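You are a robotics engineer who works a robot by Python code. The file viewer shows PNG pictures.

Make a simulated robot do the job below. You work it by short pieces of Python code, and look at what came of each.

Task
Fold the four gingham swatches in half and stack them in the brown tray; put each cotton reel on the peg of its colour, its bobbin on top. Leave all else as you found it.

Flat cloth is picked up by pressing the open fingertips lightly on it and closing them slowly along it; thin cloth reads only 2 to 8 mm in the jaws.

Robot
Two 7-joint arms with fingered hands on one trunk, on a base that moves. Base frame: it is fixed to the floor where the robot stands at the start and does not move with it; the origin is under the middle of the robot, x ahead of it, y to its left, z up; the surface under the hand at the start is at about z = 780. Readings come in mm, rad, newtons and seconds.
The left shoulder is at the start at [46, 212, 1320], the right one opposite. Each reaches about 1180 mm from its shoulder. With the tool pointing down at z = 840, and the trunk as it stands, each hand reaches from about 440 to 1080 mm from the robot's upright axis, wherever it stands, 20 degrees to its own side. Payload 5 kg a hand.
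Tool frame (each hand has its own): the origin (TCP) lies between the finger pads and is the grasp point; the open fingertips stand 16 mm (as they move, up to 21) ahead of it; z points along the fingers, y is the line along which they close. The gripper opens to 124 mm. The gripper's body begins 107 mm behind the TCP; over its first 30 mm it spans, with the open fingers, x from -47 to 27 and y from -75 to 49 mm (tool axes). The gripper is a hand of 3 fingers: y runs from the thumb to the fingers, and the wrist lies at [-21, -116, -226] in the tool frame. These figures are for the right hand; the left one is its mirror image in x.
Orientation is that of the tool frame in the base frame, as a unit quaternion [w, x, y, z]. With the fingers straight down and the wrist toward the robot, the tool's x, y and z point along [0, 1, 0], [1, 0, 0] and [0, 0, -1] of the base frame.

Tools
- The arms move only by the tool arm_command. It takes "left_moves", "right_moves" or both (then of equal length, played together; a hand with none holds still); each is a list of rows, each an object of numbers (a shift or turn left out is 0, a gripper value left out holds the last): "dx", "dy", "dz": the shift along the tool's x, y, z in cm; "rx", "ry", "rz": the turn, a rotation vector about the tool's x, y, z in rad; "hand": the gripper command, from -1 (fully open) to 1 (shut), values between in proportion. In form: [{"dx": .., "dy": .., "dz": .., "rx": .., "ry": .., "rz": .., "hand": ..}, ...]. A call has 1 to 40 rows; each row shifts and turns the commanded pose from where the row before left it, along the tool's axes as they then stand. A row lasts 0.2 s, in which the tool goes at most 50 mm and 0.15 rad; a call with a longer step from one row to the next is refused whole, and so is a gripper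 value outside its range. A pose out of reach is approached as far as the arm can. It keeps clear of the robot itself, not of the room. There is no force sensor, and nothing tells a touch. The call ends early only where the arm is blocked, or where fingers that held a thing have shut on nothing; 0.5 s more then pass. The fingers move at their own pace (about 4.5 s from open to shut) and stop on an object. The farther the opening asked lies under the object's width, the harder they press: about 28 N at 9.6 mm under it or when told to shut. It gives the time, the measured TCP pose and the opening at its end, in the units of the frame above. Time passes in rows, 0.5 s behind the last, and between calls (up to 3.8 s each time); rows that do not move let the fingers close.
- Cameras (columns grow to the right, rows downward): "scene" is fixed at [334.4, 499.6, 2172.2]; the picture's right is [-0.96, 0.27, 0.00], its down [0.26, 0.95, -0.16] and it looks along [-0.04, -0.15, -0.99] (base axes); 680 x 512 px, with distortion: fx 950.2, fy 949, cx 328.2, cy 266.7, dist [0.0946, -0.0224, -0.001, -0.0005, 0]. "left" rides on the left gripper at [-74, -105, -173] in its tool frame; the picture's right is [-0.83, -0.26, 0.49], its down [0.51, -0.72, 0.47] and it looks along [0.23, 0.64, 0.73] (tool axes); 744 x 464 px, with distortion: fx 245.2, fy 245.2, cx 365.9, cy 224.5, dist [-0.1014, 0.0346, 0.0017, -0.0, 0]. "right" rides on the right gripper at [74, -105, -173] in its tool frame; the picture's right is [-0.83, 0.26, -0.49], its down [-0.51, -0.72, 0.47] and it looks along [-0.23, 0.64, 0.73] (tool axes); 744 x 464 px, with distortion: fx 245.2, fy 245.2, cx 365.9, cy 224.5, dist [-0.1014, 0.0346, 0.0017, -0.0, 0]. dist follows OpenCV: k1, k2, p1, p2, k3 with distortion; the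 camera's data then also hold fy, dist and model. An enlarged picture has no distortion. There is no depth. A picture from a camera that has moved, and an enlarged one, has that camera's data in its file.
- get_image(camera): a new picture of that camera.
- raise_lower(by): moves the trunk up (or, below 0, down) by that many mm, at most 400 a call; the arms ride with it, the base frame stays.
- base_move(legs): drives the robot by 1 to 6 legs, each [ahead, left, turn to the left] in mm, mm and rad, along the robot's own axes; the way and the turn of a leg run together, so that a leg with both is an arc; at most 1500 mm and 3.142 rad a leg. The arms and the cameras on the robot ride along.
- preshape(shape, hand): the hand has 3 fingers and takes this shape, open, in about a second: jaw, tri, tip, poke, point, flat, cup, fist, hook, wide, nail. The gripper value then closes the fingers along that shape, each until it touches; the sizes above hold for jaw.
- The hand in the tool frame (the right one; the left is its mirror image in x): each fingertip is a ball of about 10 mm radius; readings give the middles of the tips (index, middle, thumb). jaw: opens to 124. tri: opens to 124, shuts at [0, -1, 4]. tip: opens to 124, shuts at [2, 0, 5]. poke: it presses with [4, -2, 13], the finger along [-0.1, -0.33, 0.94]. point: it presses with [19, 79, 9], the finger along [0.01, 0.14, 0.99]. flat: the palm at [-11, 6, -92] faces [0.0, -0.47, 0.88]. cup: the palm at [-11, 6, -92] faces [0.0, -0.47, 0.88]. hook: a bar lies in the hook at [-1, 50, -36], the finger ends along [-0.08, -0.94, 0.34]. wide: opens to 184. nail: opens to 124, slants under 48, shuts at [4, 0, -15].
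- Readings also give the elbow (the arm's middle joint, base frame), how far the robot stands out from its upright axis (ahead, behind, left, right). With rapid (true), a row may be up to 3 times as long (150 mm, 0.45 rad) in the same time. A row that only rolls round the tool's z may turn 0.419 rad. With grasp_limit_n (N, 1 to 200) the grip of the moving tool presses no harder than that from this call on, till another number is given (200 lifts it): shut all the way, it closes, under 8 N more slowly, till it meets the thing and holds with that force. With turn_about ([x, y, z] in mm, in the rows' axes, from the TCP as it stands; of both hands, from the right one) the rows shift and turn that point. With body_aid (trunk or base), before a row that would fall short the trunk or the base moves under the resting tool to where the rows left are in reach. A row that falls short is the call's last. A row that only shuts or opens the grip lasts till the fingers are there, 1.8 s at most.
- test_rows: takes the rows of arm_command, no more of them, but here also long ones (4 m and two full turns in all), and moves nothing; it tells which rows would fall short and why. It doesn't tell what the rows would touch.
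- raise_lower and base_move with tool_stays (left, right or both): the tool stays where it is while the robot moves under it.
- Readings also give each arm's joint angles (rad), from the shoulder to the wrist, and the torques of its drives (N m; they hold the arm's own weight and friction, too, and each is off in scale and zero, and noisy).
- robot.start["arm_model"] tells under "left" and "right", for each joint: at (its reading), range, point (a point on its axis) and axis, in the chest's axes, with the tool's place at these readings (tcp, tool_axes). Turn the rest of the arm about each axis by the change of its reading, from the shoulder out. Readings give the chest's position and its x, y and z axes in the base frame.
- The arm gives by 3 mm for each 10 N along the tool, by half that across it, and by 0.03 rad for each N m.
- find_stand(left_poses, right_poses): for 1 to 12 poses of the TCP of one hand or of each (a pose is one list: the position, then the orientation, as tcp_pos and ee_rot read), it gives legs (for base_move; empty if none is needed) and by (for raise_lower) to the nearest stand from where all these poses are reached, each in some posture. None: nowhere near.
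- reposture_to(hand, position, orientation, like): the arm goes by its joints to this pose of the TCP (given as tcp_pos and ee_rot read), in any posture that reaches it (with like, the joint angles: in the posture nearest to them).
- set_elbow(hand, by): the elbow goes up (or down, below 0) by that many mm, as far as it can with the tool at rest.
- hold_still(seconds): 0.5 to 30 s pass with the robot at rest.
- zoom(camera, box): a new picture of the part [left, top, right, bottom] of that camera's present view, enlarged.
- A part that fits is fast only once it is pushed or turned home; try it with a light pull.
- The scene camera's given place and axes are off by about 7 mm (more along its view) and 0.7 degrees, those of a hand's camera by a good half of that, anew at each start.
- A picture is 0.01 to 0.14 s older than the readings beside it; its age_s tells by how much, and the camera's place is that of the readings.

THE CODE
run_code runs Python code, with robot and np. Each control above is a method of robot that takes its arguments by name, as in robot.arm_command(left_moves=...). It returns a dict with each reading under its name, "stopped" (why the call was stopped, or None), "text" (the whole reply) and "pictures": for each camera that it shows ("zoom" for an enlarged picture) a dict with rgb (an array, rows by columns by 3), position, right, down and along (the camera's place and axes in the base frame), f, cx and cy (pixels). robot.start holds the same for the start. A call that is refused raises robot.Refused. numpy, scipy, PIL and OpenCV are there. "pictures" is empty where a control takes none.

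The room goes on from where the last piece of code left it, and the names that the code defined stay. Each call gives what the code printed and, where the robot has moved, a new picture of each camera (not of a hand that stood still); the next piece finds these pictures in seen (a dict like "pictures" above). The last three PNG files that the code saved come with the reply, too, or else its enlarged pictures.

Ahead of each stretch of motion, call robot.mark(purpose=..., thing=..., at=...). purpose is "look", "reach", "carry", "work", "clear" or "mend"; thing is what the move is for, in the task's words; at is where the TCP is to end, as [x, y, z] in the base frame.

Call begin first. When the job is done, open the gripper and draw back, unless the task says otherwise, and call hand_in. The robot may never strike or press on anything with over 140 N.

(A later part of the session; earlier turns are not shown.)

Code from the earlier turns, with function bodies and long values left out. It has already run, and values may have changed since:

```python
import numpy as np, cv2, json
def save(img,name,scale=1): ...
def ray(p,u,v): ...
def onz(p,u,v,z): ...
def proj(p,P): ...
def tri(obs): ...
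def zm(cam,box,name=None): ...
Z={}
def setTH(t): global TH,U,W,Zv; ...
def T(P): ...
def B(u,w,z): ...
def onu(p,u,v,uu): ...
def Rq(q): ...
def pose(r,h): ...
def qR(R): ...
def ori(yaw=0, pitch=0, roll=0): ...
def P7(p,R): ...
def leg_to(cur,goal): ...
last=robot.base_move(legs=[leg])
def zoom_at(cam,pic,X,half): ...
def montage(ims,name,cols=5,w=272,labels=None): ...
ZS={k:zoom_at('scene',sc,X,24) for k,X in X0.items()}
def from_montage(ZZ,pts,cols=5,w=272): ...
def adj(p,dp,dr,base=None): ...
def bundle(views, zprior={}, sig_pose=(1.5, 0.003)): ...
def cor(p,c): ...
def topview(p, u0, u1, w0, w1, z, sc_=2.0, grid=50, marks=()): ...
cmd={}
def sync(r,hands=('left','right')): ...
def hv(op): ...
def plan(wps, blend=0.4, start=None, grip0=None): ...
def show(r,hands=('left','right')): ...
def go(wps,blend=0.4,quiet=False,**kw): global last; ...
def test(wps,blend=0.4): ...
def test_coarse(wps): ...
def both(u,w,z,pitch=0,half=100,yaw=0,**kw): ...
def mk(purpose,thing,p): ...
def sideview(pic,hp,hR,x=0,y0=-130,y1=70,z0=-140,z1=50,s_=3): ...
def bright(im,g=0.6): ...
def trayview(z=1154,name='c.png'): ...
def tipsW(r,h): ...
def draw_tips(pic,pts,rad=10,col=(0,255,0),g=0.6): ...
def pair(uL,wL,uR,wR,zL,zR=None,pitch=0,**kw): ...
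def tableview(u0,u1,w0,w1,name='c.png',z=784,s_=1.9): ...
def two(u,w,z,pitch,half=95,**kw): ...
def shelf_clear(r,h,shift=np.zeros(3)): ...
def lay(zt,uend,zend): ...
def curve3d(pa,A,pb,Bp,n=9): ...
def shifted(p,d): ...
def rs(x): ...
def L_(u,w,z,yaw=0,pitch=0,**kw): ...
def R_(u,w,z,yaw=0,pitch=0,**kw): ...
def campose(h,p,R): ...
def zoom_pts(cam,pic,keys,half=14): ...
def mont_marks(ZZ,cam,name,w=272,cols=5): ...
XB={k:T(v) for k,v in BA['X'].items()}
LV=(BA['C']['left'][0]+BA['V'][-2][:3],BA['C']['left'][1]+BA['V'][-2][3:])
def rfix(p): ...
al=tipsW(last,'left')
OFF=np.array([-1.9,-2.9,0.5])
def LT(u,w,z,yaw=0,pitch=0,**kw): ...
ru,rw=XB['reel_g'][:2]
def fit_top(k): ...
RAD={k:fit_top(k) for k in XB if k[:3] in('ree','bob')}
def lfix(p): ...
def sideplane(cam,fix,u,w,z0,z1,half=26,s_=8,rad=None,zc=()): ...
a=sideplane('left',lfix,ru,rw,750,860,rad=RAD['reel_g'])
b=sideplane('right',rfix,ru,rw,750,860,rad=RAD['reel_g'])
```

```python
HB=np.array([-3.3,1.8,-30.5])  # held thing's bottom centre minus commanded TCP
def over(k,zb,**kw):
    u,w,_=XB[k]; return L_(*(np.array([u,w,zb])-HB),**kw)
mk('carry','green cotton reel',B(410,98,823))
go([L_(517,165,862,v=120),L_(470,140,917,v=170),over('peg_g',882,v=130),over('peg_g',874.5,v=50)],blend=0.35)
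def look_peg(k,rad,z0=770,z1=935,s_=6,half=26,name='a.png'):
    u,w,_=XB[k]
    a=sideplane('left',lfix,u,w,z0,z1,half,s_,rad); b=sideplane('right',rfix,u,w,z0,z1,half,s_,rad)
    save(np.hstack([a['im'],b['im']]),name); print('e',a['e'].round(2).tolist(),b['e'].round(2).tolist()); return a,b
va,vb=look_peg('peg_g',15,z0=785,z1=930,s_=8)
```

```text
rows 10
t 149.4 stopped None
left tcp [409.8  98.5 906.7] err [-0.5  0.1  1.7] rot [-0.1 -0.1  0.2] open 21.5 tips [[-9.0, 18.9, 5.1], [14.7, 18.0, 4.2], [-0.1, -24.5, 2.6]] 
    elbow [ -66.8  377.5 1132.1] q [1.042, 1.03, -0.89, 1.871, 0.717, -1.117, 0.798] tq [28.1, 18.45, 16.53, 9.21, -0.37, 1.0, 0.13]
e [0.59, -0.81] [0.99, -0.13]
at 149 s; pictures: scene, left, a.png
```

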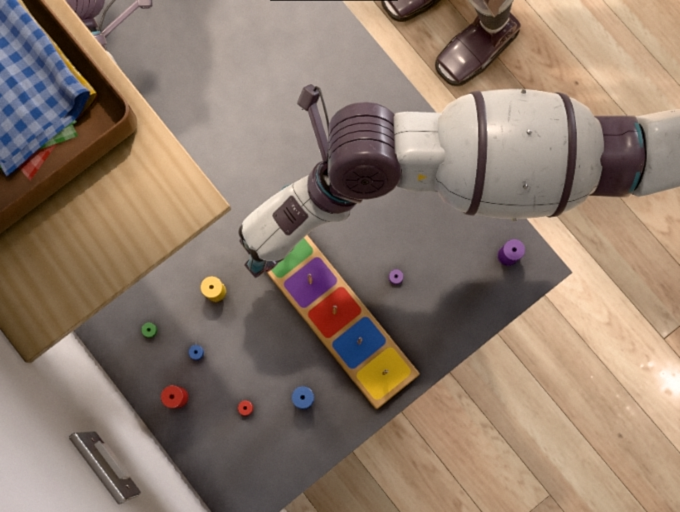

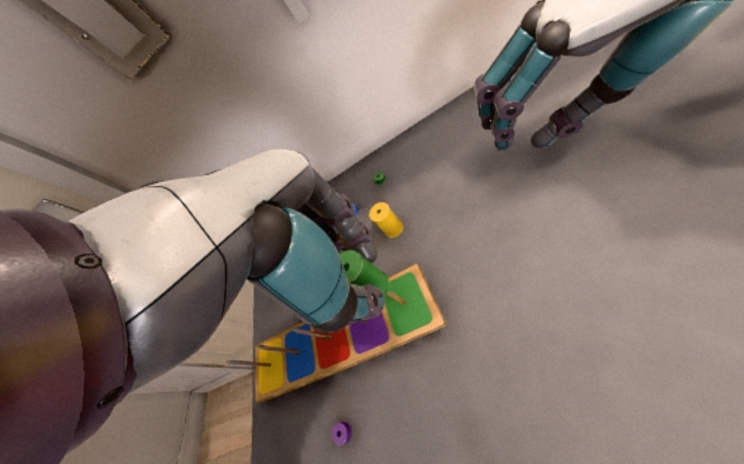

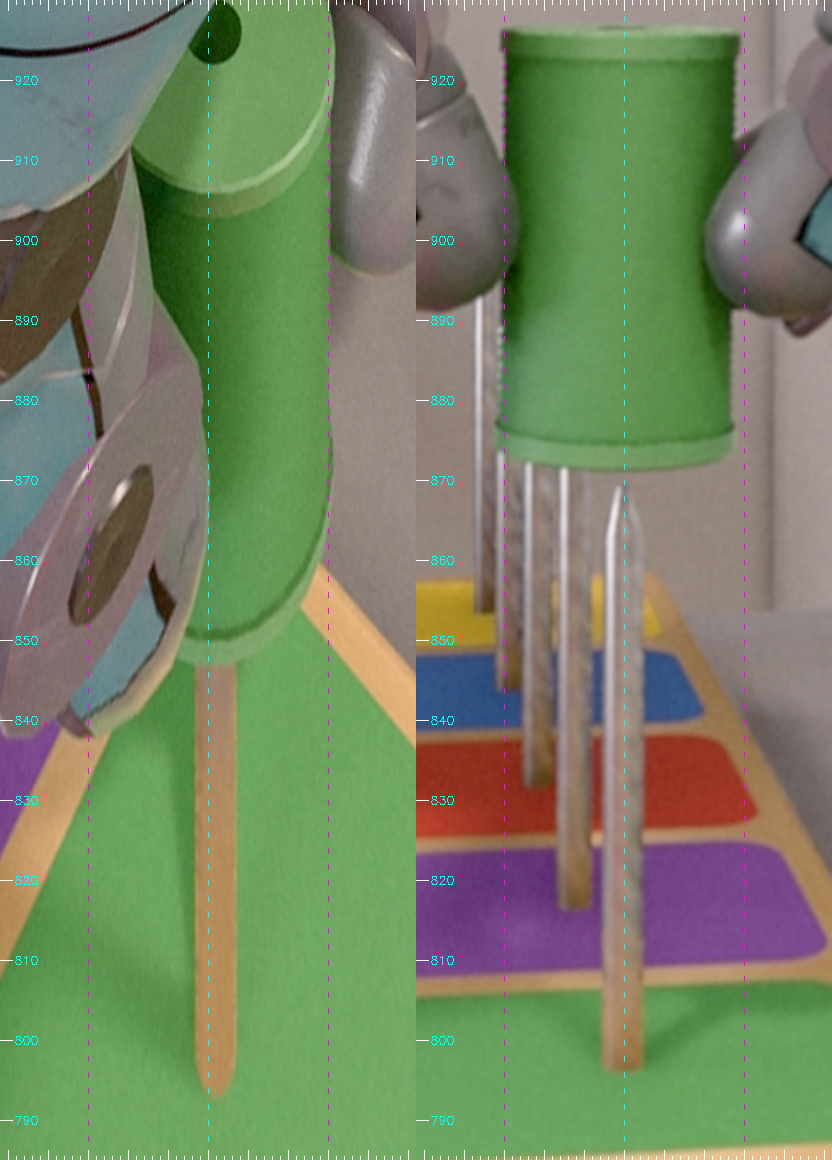

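```python
def solve(va,vb,a,b): return np.linalg.solve(np.array([va['e'],vb['e']]),[a,b])
d=solve(va,vb,-0.5,-0.8); print(d); HB[:2]+=d
go([over('peg_g',872,v=20),over('peg_g',858,v=35),over('peg_g',805,v=75),over('peg_g',797,v=30)],blend=0.2)
va,vb=look_peg('peg_g',15,z0=770,z1=885,s_=8)
```

```text
[-0.8  0. ]
rows 9
t 151.5 stopped None
left tcp [411.1  98.9 829.8] err [0.1 0.5 2.3] rot [-0.1 -0.1  0.1] open 21.5 tips [[-9.0, 18.9, 5.1], [14.7, 18.0, 4.2], [-0.1, -24.5, 2.6]] 
    elbow [ -72.4  364.7 1101. ] q [0.958, 0.983, -0.909, 1.784, 0.628, -1.014, 0.805] tq [27.64, 19.69, 15.11, 9.29, -0.46, 1.13, 0.23]
e [0.59, -0.8] [0.99, -0.13]
at 152 s; pictures: scene, left, a.png
```

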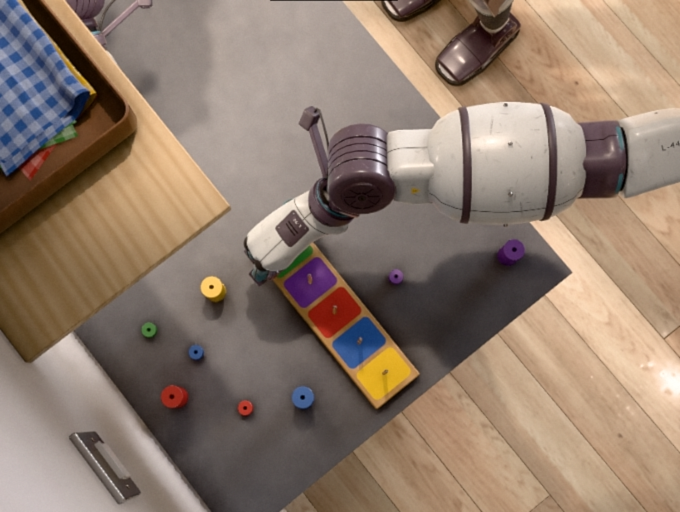

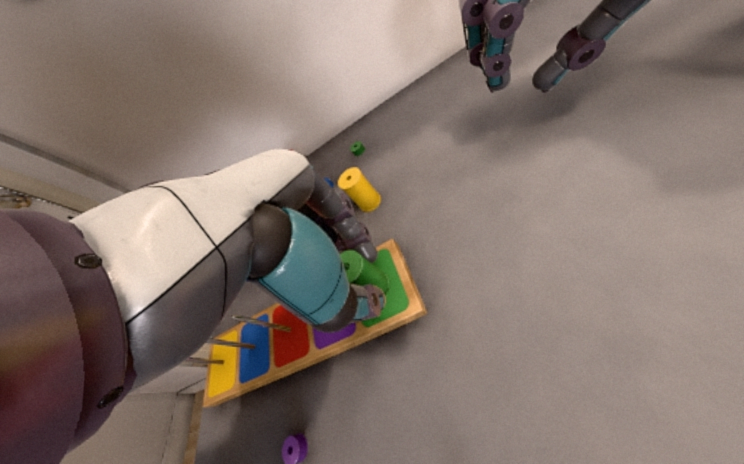

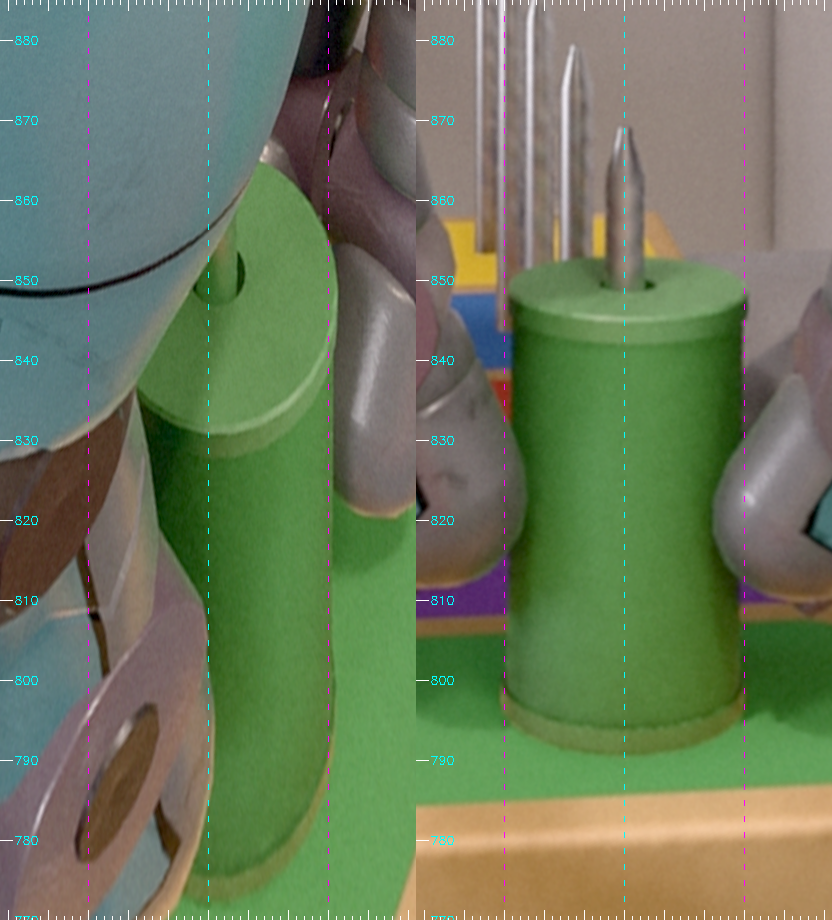

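```python
def find_hole(k,name='a.png',zt=None,show_=True):
    u,w,z=XB[k]; z=zt or z
    pic=robot.get_image(camera='left')['pictures']['left']
    zp=lfix(zoom_at('left',lfix(pic),B(u,w,z),24)); s_=10; h=22
    im=topview(zp,u-h,u+h,w-h,w+h,z,s_,grid=0); g=cv2.GaussianBlur(im.max(2).astype(np.float32),(0,0),1.2)
    r=(3.55 if k[0]=='r' else 3.05)*s_; n=int(r*1.9); yy,xx=np.mgrid[-n:n+1,-n:n+1]; rr=np.hypot(xx,yy)
    kin=((rr<r)&(rr>r*0.5)).astype(np.float32); ko=((rr>r)&(rr<r*1.6)).astype(np.float32)
    sc2=cv2.filter2D(np.log(g+8),-1,ko/ko.sum()-kin/kin.sum()); m=np.zeros_like(sc2); m[110:330,110:330]=1
    y,x=np.unravel_index(np.argmax(sc2*m),sc2.shape)
    ua,wa=u+h-y/s_,w+h-x/s_
    im=np.ascontiguousarray(bright(im,0.7)); cv2.circle(im,(int(x),int(y)),int(r),(0,255,255),1); cv2.circle(im,(int(x),int(y)),int(RAD[k]*s_),(0,255,255),1)
    save(im,name); print(k,'seen at',round(ua,1),round(wa,1),'off',round(ua-u,1),round(wa-w,1)); return ua,wa
def release_and_go(k_next,op_rel,op_next,zh,via=()):
    u,w,z=T(cmd['left'][0]); un,wn,_=XB[k_next]
    return [L_(u,w,z,t=0.8,gl=hv(op_rel)),L_(u,w,z+25,v=90),L_(u,w,903,v=150,gl=hv(op_next))]+list(via)+[LT(un+GX[0],wn+GX[1],zh,v=150)]
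GX=np.array([1.5,-4.0])
mk('clear','green cotton reel',B(411,98,903))
u_,w_,z_=T(cmd['left'][0])
go([L_(u_,w_,z_,t=0.6,gl=hv(50)),L_(u_,w_,z_+20,v=80),L_(u_,w_,903,v=170)],blend=0.2,quiet=True)
mk('reach','purple cotton reel',B(158,306,813))
go([L_(300,200,908),LT(XB['reel_p'][0]+GX[0],XB['reel_p'][1]+GX[1],885),LT(XB['reel_p'][0]+GX[0],XB['reel_p'][1]+GX[1],862,v=110)],blend=0.35)
ua,wa=find_hole('reel_p')
```

```text
rows 11
t 157.3 stopped None
left tcp [158.4 307.2 862.3] err [-0.4  0.8  0.8] rot [-0.1 -0.1  0. ] open 48.1 tips [[-8.1, 33.8, 4.9], [14.8, 33.9, 5.1], [-0.1, -36.0, 4.2]] 
    elbow [-267.7  459.9 1376. ] q [0.717, 1.749, -1.114, 2.108, 0.511, -0.412, 1.183] tq [10.59, 33.51, 11.83, 3.95, 0.01, 0.71, 0.09]
reel_p seen at 156.6 304.7 off 1.2 -2.7
at 157 s; pictures: scene, left, a.png
```

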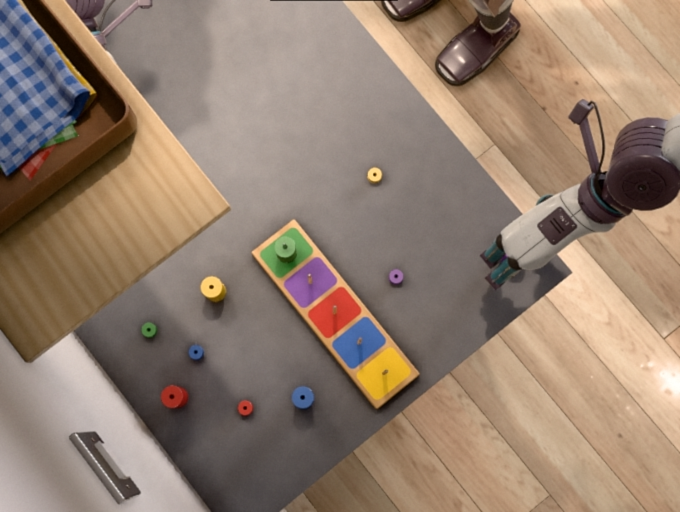

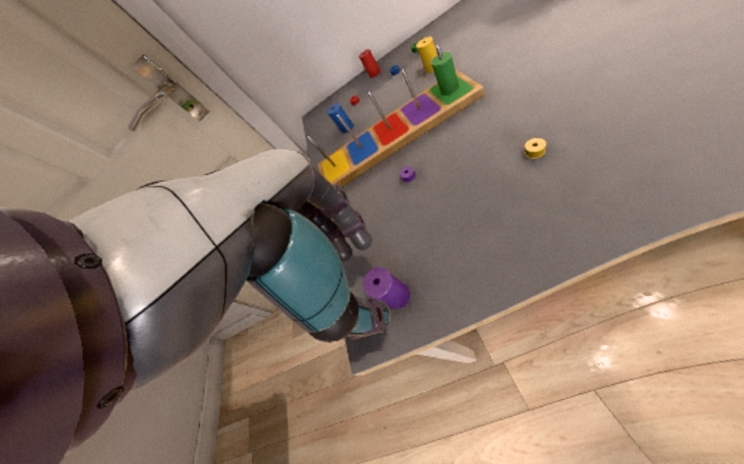

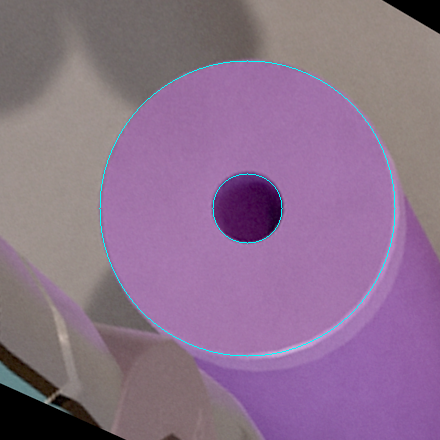

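```python
def grip_reel(ua,wa,yaw=0,pitch=0):
    go([LT(ua+GX[0],wa+GX[1],845,v=90),LT(ua+GX[0],wa+GX[1],813,v=70)],blend=0.2,quiet=True)
    go([dict(gl=1.0,t=0.2)],blend=0.02,grasp_limit_n=8)
grip_reel(ua,wa)
assert 18<last['left_opening']<27
mk('carry','purple cotton reel',B(411,155,827))
u_,w_,z_=T(cmd['left'][0])
go([L_(u_+3,w_-2,850,v=130),L_(330,195,917,v=200),over('peg_p',884,v=150),over('peg_p',874.5,v=50)],blend=0.35)
va,vb=look_peg('peg_p',15,z0=785,z1=930,s_=8)
```

```text
rows 1
t 160.4 stopped None
left tcp [159.8 304.4 813.7] err [-0.2  0.7  1.2] rot [-0.1 -0.1  0. ] open 21.9 tips [[-8.6, 19.1, 5.1], [14.6, 18.6, 5.1], [-0.1, -23.0, 3.0]] 
    elbow [-252.9  463.4 1338. ] q [0.717, 1.667, -1.169, 2.049, 0.375, -0.414, 1.269] tq [11.58, 33.21, 12.41, 4.14, -0.14, 0.68, 0.14]
rows 13
t 163.4 stopped None
left tcp [410.6 154.9 906.9] err [-0.8  0.2  1.9] rot [-0.1 -0.1  0.2] open 21.3 tips [[-8.8, 18.5, 5.4], [15.8, 19.1, 5.5], [0.3, -22.2, 3.5]] 
    elbow [ -88.4  397.7 1156.2] q [1.04, 1.11, -0.892, 1.824, 0.799, -1.026, 0.726] tq [26.53, 21.04, 16.42, 8.1, -0.41, 1.11, 0.13]
e [0.59, -0.81] [0.99, -0.12]
at 163 s; pictures: scene, left, a.png
```

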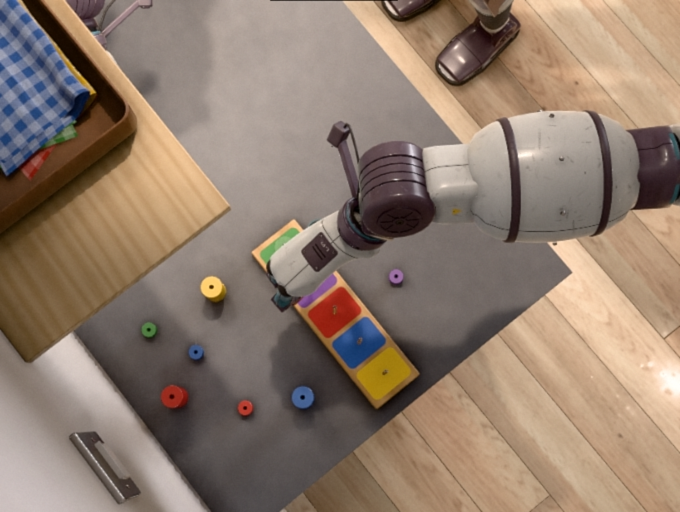

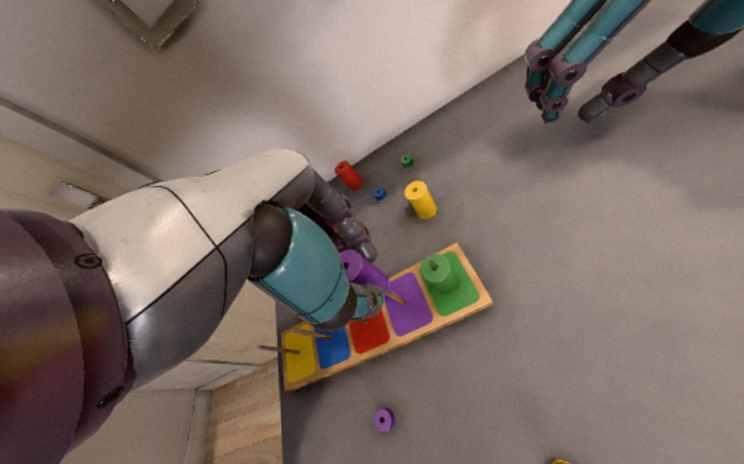

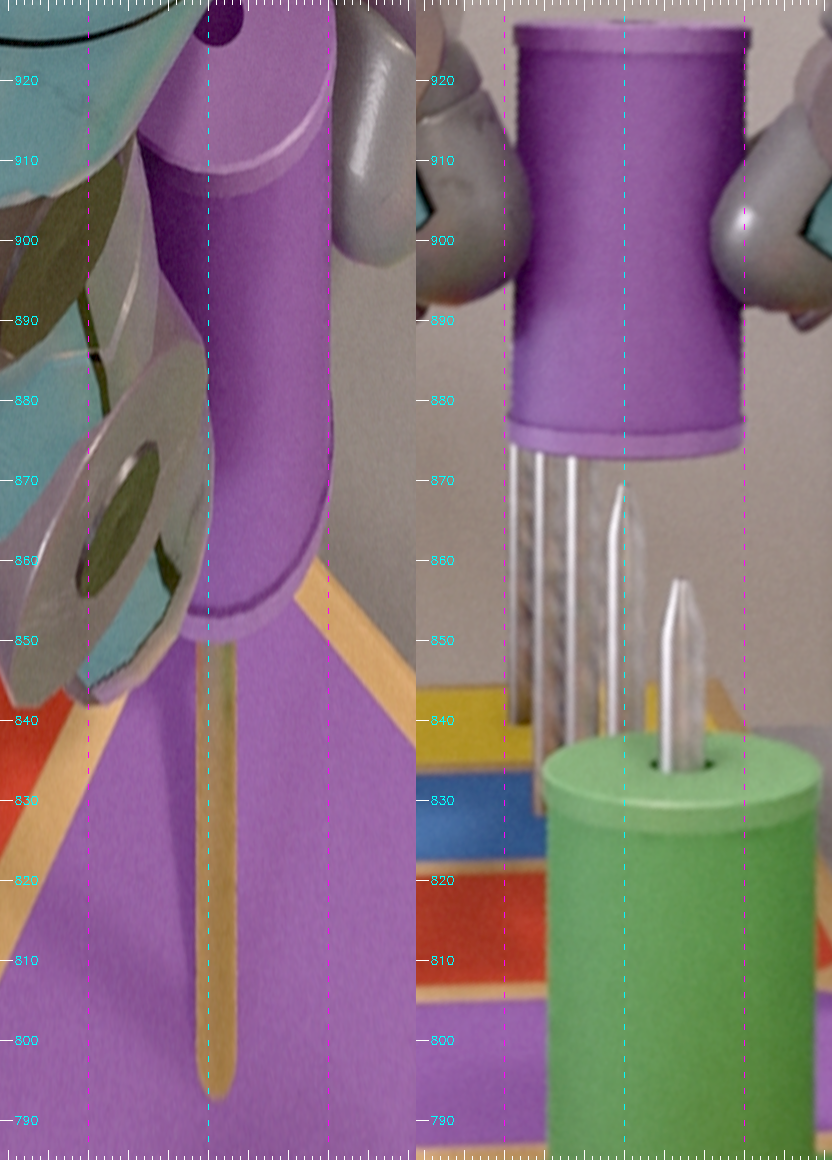

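```python
HB[:2]+=solve(va,vb,-0.1,0.4)
go([over('peg_p',872,v=25),over('peg_p',858,v=40),over('peg_p',804,v=80),over('peg_p',796,v=30)],blend=0.2)
va,vb=look_peg('peg_p',15,z0=770,z1=885,s_=6)
```

```text
rows 9
t 165.5 stopped None
left tcp [410.6 154.  829.3] err [-0.4 -0.3  2.8] rot [-0.1 -0.2  0.1] open 20.5 tips [[-7.6, 17.0, 5.4], [14.7, 19.6, 5.1], [-1.8, -23.3, 4.2]] 
    elbow [ -88.3  385.9 1127.9] q [0.97, 1.061, -0.935, 1.74, 0.709, -0.918, 0.75] tq [24.79, 20.63, 15.19, 8.37, -0.36, 0.87, 0.36]
e [0.6, -0.8] [0.99, -0.12]
at 166 s; pictures: scene, left, a.png
```

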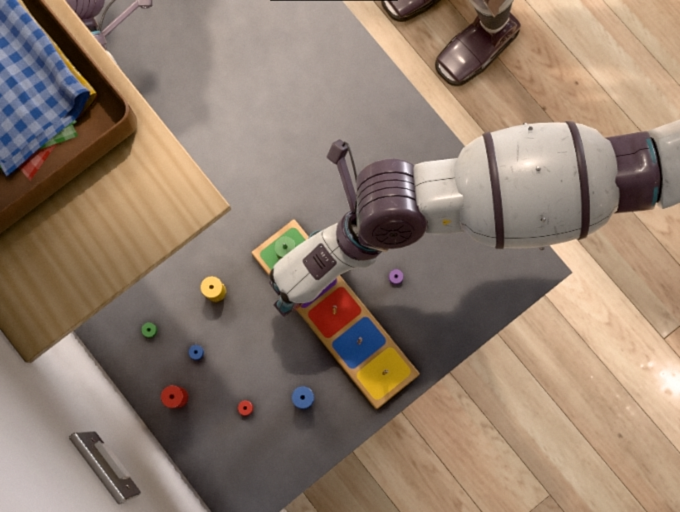

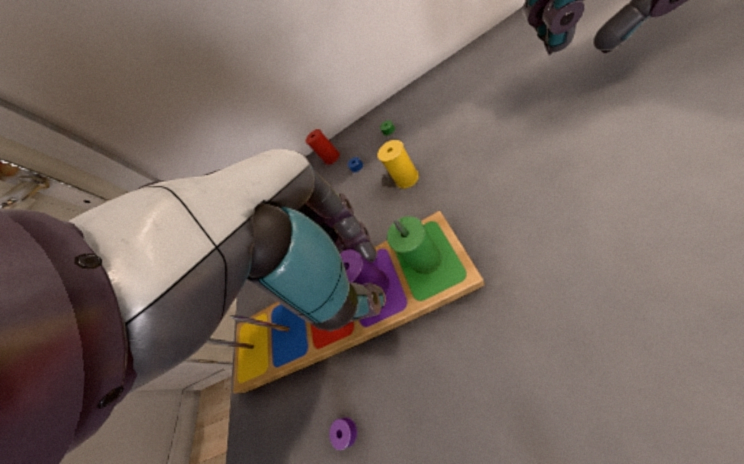

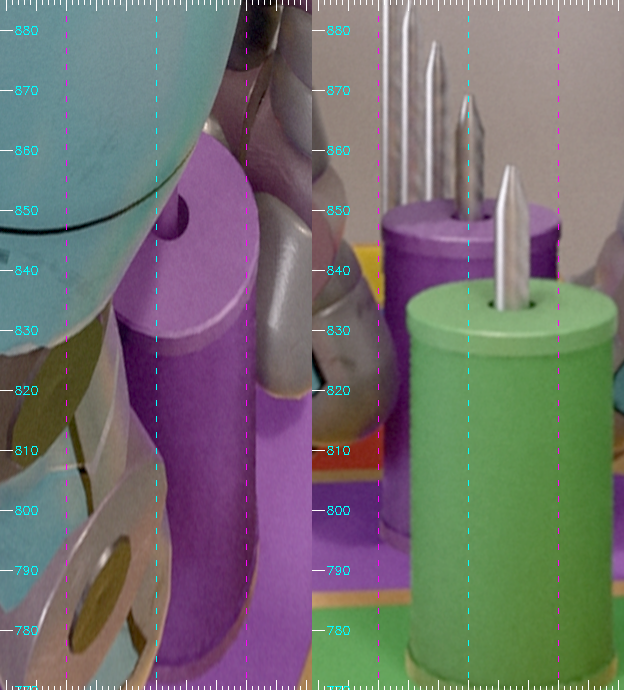

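```python
Z['sw_s']=cor(zm('scene',[55,420,160,512],'a.png'),'scene'); Z['sw_r']=rfix(zm('right',[435,50,515,115],'b.png'))
pc=cor(Z['s_sh1'],'scene')
print('shelf back',T(onz(pc,180,350,1145)),T(onz(pc,0,125,1145)),'table back',T(onz(pc,372,220,782)),T(onz(pc,590,512,782)))
```

```text
shelf back [ 720.2   74.8 1145. ] [ 721.8    0.6 1145. ] table back [718.4  -6.4 782. ] [720.5 118.8 782. ]
at 166 s; pictures: a.png, b.png
```

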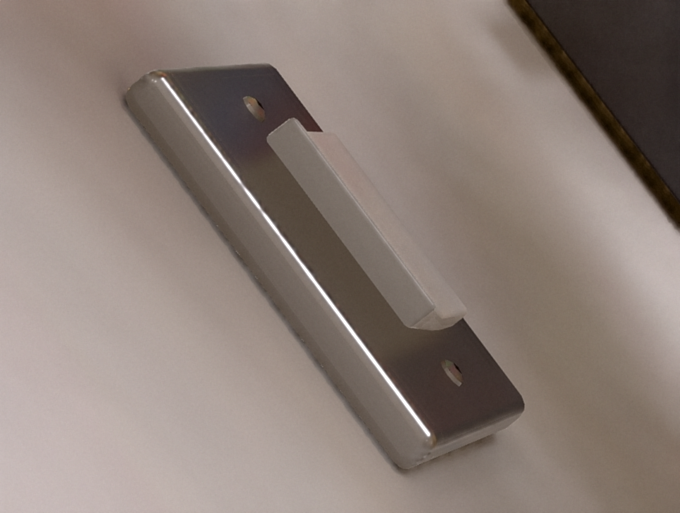

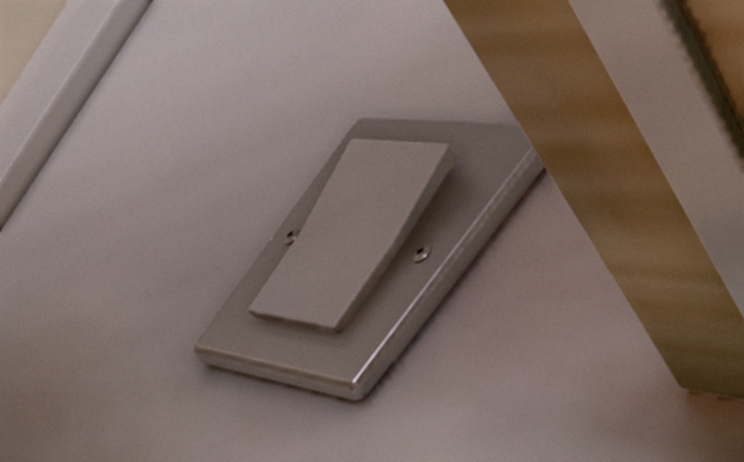

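```python
for n,a,b in [('screw right',(255,107),(422,254)),('screw left',(453,372),(291,237)),('plate bottom right front',(272,66),(354,385)),('plate bottom left front',(524,405),(196,348)),('rocker top right',(293,119),(448,144))]:
    X,e=tri([(Z['sw_s'],*a),(Z['sw_r'],*b)]); print(n,T(X),e)
print(T(onz(Z['sw_s'],124,97,1160)),T(onz(Z['sw_s'],150,72,1160)))
```

```text
screw right [ 715.5  182.7 1145.3] [0.4, 0.4]
screw left [ 716.1  245.3 1145.4] [0.3, 0.3]
plate bottom right front [ 716.8  172.6 1104. ] [0.7, 0.7]
plate bottom left front [ 717.9  255.8 1104.2] [0.7, 0.7]
rocker top right [ 705.7  192.6 1172.9] [0.3, 0.3]
[ 730.1  168.  1160. ] [ 723.6  167.4 1160. ]
at 166 s; pictures: none, as the robot has not moved
```

```python
def let_go(thing,op,zup=903):
    u_,w_,z_=T(cmd['left'][0]); R=cmd['left'][1]
    mk('clear',thing,B(u_,w_,zup))
    go([dict(left=(B(u_,w_,z_),R),t=0.6,gl=hv(op)),dict(left=(B(u_,w_,z_+20),R),v=80),dict(left=(B(u_,w_,zup),R),v=170)],blend=0.2,quiet=True)
let_go('purple cotton reel',37)
ru,rw,_=XB['reel_r']
mk('reach','red cotton reel',B(ru,rw-1,813))
go([LT(560,rw-4,895,0,4),LT(ru-8,rw-4,875,0,4,v=160),LT(ru-6,rw-4,858,0,4,v=80)],blend=0.35)
ua,wa=find_hole('reel_r')
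save(bright(zm('right',[330,110,450,230])['rgb'],0.75),'b.png')
```

```text
rows 10
t 170.9 stopped None
left tcp [654.4 163.1 859.9] err [-1.2  0.1  2.4] rot [ 0.2 -0.  -0.2] open 36.3 tips [[-8.1, 26.6, 4.8], [15.6, 27.8, 5.1], [0.2, -29.2, 4.3]] 
    elbow [  85.6  242.  1118.1] q [1.318, 0.635, -0.93, 0.967, 0.867, -0.82, 0.274] tq [41.54, 12.36, 12.43, 10.37, 0.07, 1.4, 0.11]
reel_r seen at 659.0 165.1 off -0.6 1.0
at 171 s; pictures: scene, left, a.png, b.png
```

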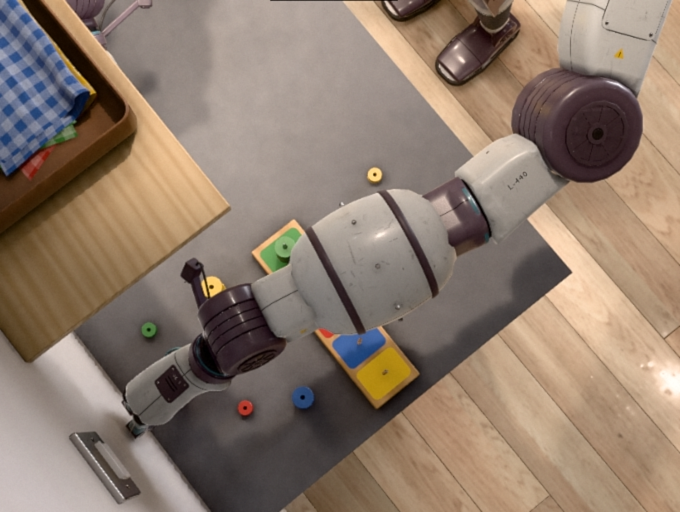

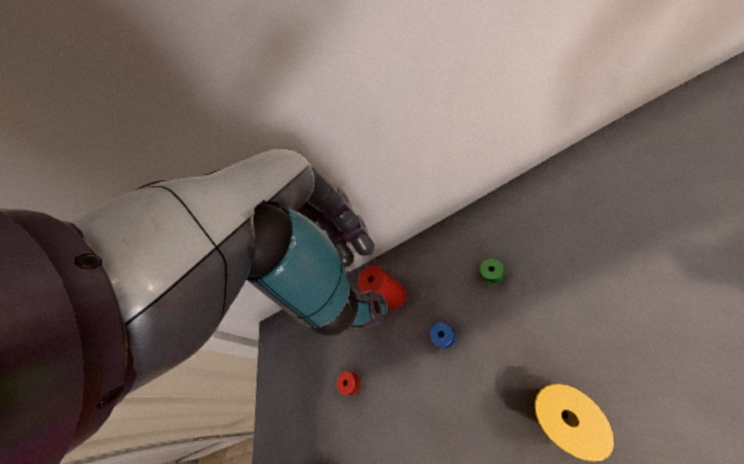

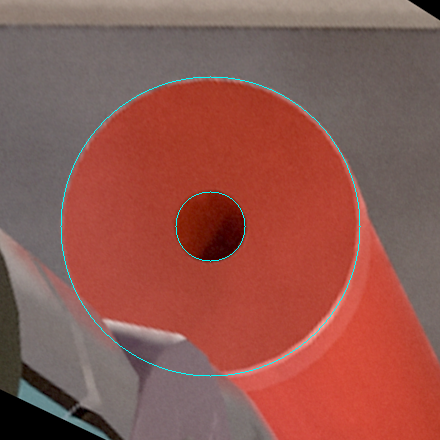

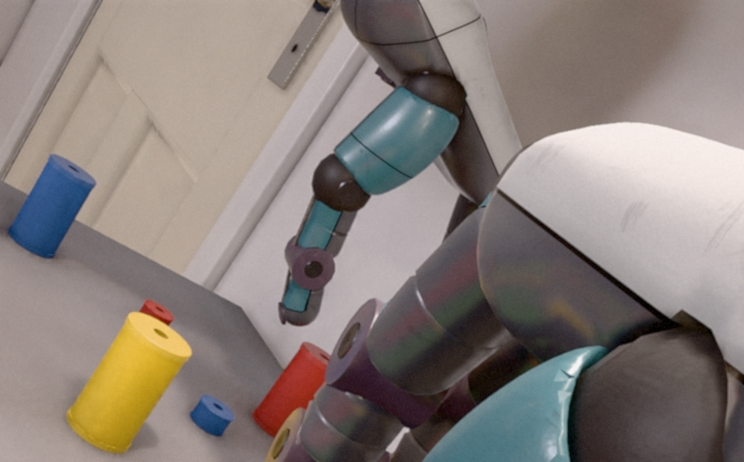

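```python
go([LT(ua+0.5,wa-4,846,0,4,v=50),LT(ua+0.5,wa-4,812.5,0,4,v=60)],blend=0.15,quiet=True)
go([dict(gl=1.0,t=0.2)],blend=0.02,grasp_limit_n=8)
assert 18<last['left_opening']<27
mk('carry','red cotton reel',B(411,211,827))
u_,w_,z_=T(cmd['left'][0])
go([L_(u_-5,w_,845,0,4,v=110),L_(520,195,917,0,4,v=200),over('peg_r',884,pitch=4,v=150),over('peg_r',874.5,pitch=4,v=50)],blend=0.35)
va,vb=look_peg('peg_r',15,z0=785,z1=930,s_=8)
```

```text
rows 1
t 173.6 stopped None
left tcp [661.1 164.  814.5] err [-0.3  0.   2.5] rot [ 0.2 -0.3 -0.1] open 23.2 tips [[-8.7, 21.1, 4.5], [16.0, 20.8, 4.7], [0.0, -22.4, 3.4]] 
    elbow [  94.6  220.7 1107.2] q [1.306, 0.585, -0.949, 0.848, 0.888, -0.733, 0.223] tq [41.89, 10.79, 10.87, 10.5, 0.35, 1.27, 0.08]
rows 12
t 176.5 stopped None
left tcp [411.3 211.2 907. ] err [-0.2  0.6  2. ] rot [ 0.  -0.2 -0.1] open 21.5 tips [[-8.5, 19.9, 4.9], [16.1, 19.1, 5.7], [-0.3, -22.8, 4.1]] 
    elbow [-119.7  418.4 1177. ] q [0.995, 1.201, -0.874, 1.799, 0.815, -0.871, 0.689] tq [23.97, 23.88, 17.12, 7.37, -0.08, 1.29, 0.1]
e [0.55, -0.84] [0.99, -0.1]
at 177 s; pictures: scene, left, a.png
```

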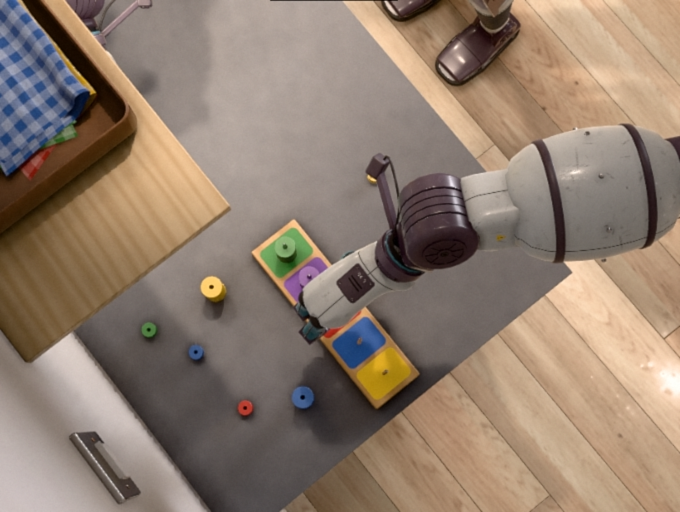

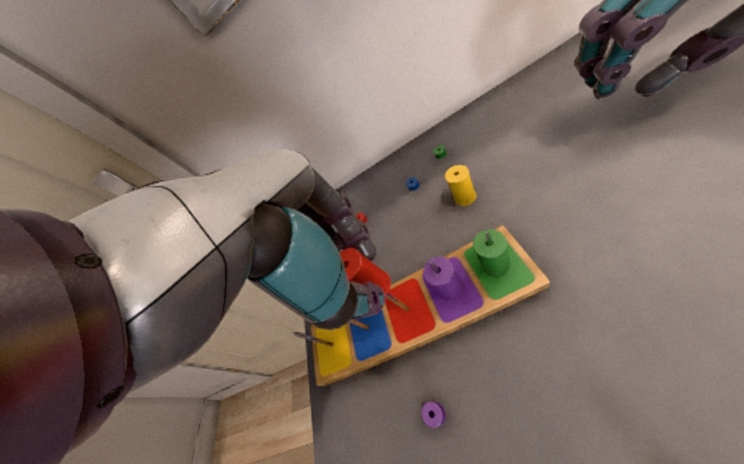

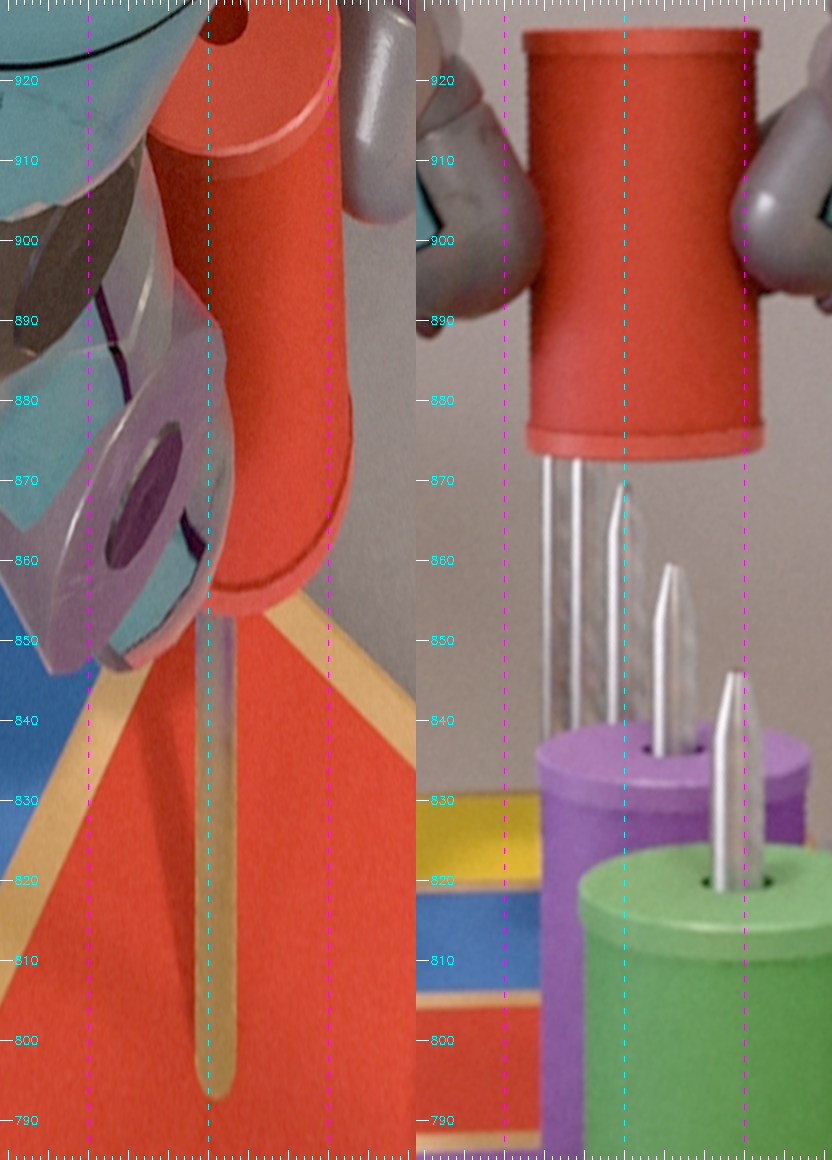

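```python
HB_reel=HB.copy()
HB[:2]+=np.array([2.2,-0.5])
def overR(k,zb,R,**kw):
    u,w,_=XB[k]; return dict(left=(B(*(np.array([u,w,zb])-HB)),R),**kw)
Rr_=ori(0,4,1.5)
go([overR('peg_r',871.5,Rr_,t=0.3)],blend=0.1)
va,vb=look_peg('peg_r',15,z0=815,z1=930,s_=8)
```

```text
rows 2
t 177.3 stopped None
left tcp [408.8 211.9 903.7] err [-0.5  0.9  1.7] rot [ 0.  -0.2 -0.1] open 21.5 tips [[-8.5, 19.9, 4.9], [16.1, 19.1, 5.7], [-0.3, -22.8, 4.1]] 
    elbow [-119.8  418.4 1175.8] q [0.99, 1.197, -0.878, 1.808, 0.78, -0.887, 0.7] tq [25.09, 23.96, 16.92, 6.9, -0.19, 1.05, 0.08]
e [0.56, -0.83] [0.99, -0.1]
at 177 s; pictures: scene, left, a.png
```

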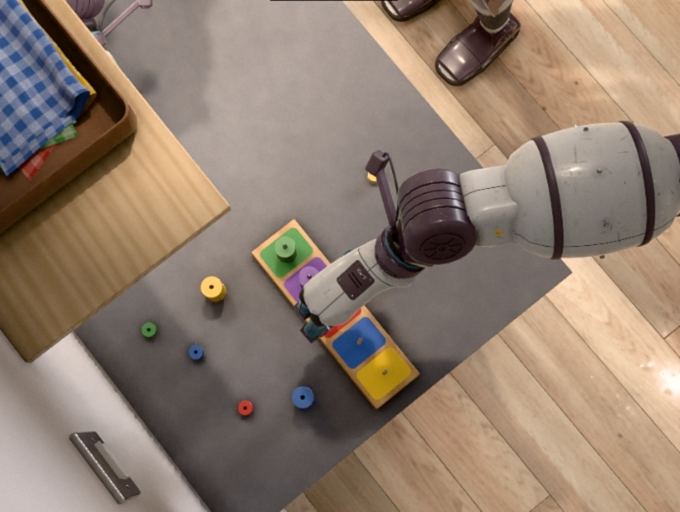

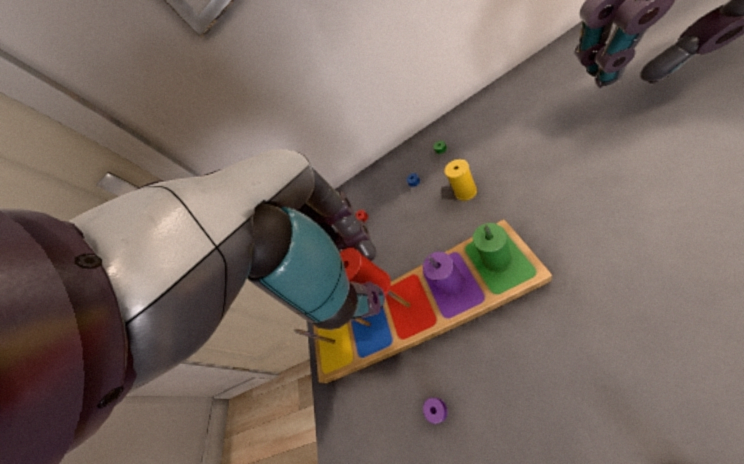

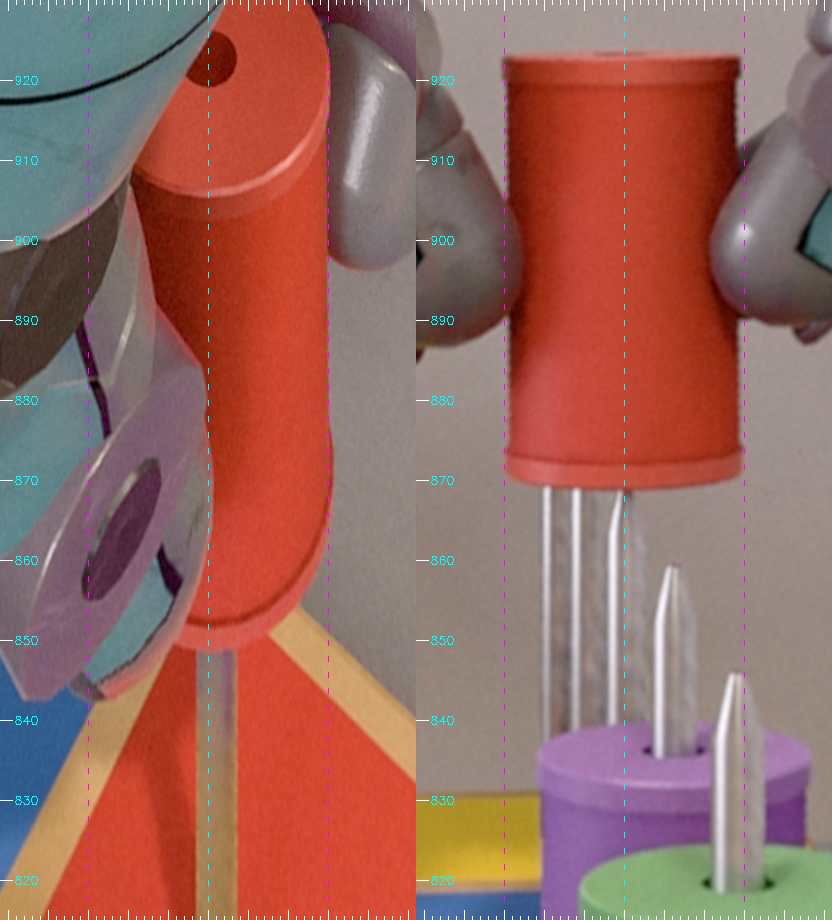

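```python
HB[:2]+=solve(va,vb,-0.5,-0.4)
go([overR('peg_r',858,Rr_,v=35),overR('peg_r',804,Rr_,v=80),overR('peg_r',796.8,Rr_,v=30)],blend=0.2)
va,vb=look_peg('peg_r',15,z0=770,z1=885,s_=6)
```

```text
rows 8
t 179.5 stopped None
left tcp [409.  211.4 830. ] err [-0.7  0.8  2.7] rot [ 0.1 -0.1 -0.1] open 21.5 tips [[-8.5, 19.9, 4.9], [16.1, 19.1, 5.7], [-0.3, -22.8, 4.1]] 
    elbow [-117.1  405.  1143.2] q [0.911, 1.138, -0.894, 1.726, 0.688, -0.796, 0.724] tq [24.77, 24.79, 15.19, 8.46, -0.14, 0.88, 0.17]
e [0.56, -0.83] [0.99, -0.1]
at 179 s; pictures: scene, left, a.png
```

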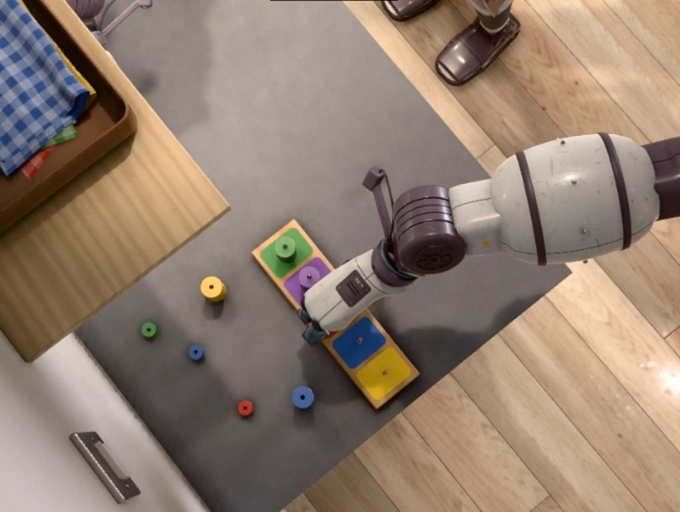

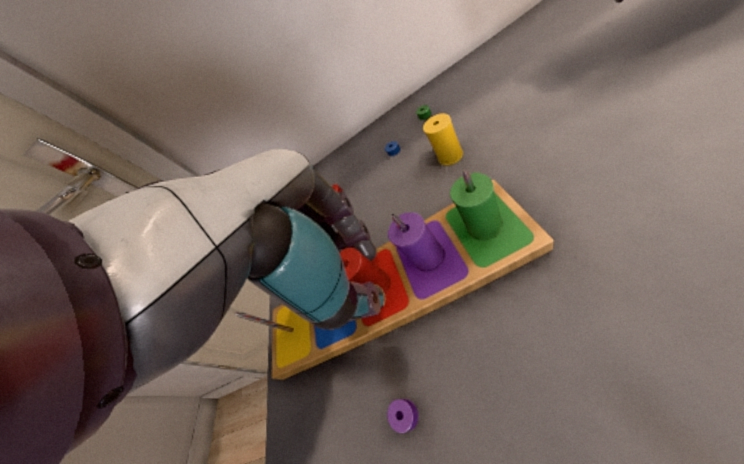

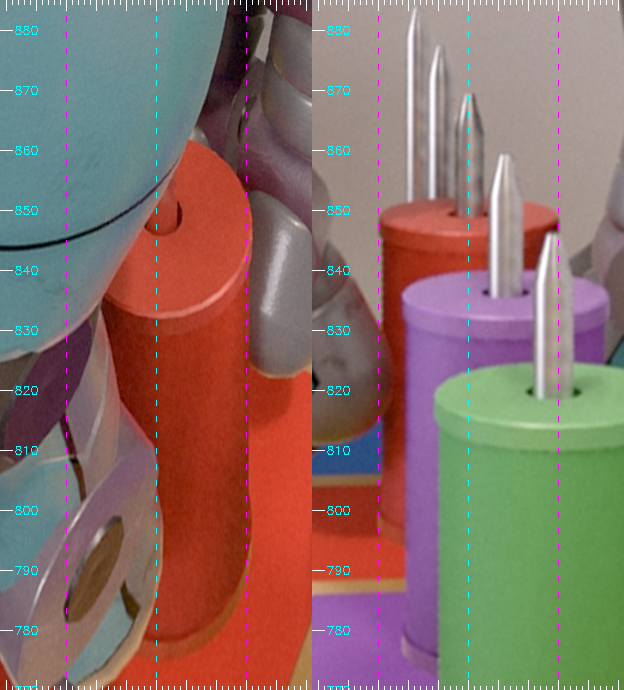

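```python
HB=HB_reel.copy()
let_go('red cotton reel',48)
ru,rw,_=XB['reel_b']
mk('reach','blue cotton reel',B(ru,rw,813))
go([LT(485,rw-20,903),LT(ru+GX[0],rw+GX[1],880,v=150),LT(ru+GX[0],rw+GX[1],860,v=90)],blend=0.3)
ua,wa=find_hole('reel_b')
```

```text
rows 7
t 184.4 stopped None
left tcp [523.1 279.7 861.6] err [-0.1  1.1  2.1] rot [-0.1 -0.3 -0.2] open 47.1 tips [[-8.9, 33.9, 4.7], [15.9, 32.8, 5.2], [0.4, -34.6, 4.0]] 
    elbow [ -30.6  360.3 1137.9] q [1.154, 0.97, -0.902, 1.293, 1.021, -0.852, 0.276] tq [32.73, 21.17, 16.1, 8.24, 0.06, 1.41, 0.15]
reel_b seen at 519.6 279.5 off -0.2 -0.2
at 184 s; pictures: scene, left, a.png
```

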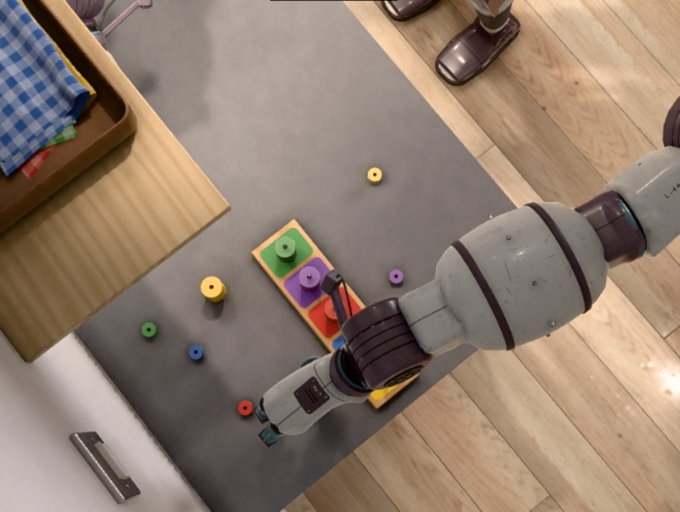

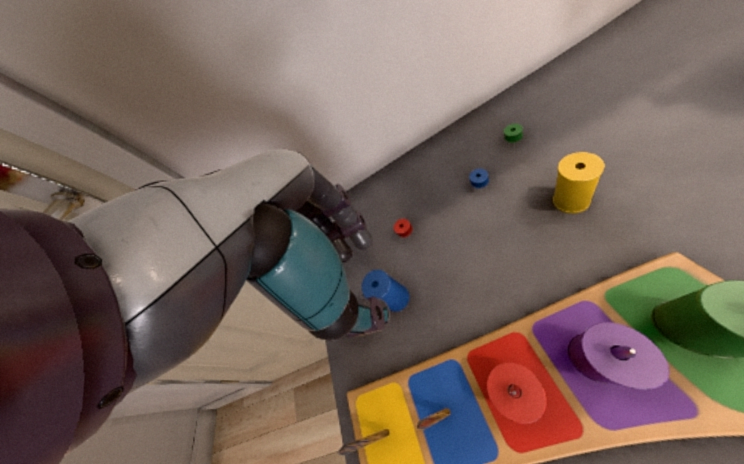

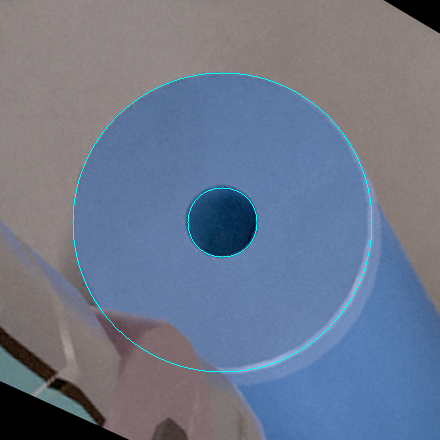

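```python
grip_reel(ua,wa-0.5)
assert 18<last['left_opening']<27
mk('carry','blue cotton reel',B(411,267,827))
u_,w_,z_=T(cmd['left'][0])
go([L_(u_-1,w_,865,v=130),L_(475,272,918,v=170),over('peg_b',884,v=130),over('peg_b',874.5,v=50)],blend=0.35)
va,vb=look_peg('peg_b',15,z0=785,z1=930,s_=8)
```

```text
rows 1
t 187.7 stopped None
left tcp [523.1 278.1 814.8] err [0.1 0.2 2.3] rot [ 0.1 -0.4 -0.2] open 19.8 tips [[-8.7, 19.3, 4.9], [15.2, 19.7, 4.5], [-0.3, -22.0, 3.9]] 
    elbow [ -26.8  348.9 1118. ] q [1.114, 0.93, -0.906, 1.234, 1.0, -0.787, 0.26] tq [32.99, 20.5, 14.2, 8.64, 0.16, 1.31, 0.18]
rows 10
t 190.2 stopped None
left tcp [411.1 267.  907.1] err [-0.7  0.2  2.1] rot [-0.1 -0.3 -0.1] open 20.1 tips [[-9.3, 18.9, 4.2], [15.8, 19.8, 4.7], [-0.3, -22.0, 3.9]] 
    elbow [-123.9  423.6 1190.2] q [1.014, 1.225, -0.867, 1.693, 0.988, -0.869, 0.513] tq [25.04, 25.54, 16.85, 5.87, -0.04, 1.33, 0.13]
e [0.59, -0.81] [1.0, -0.09]
at 190 s; pictures: scene, left, a.png
```

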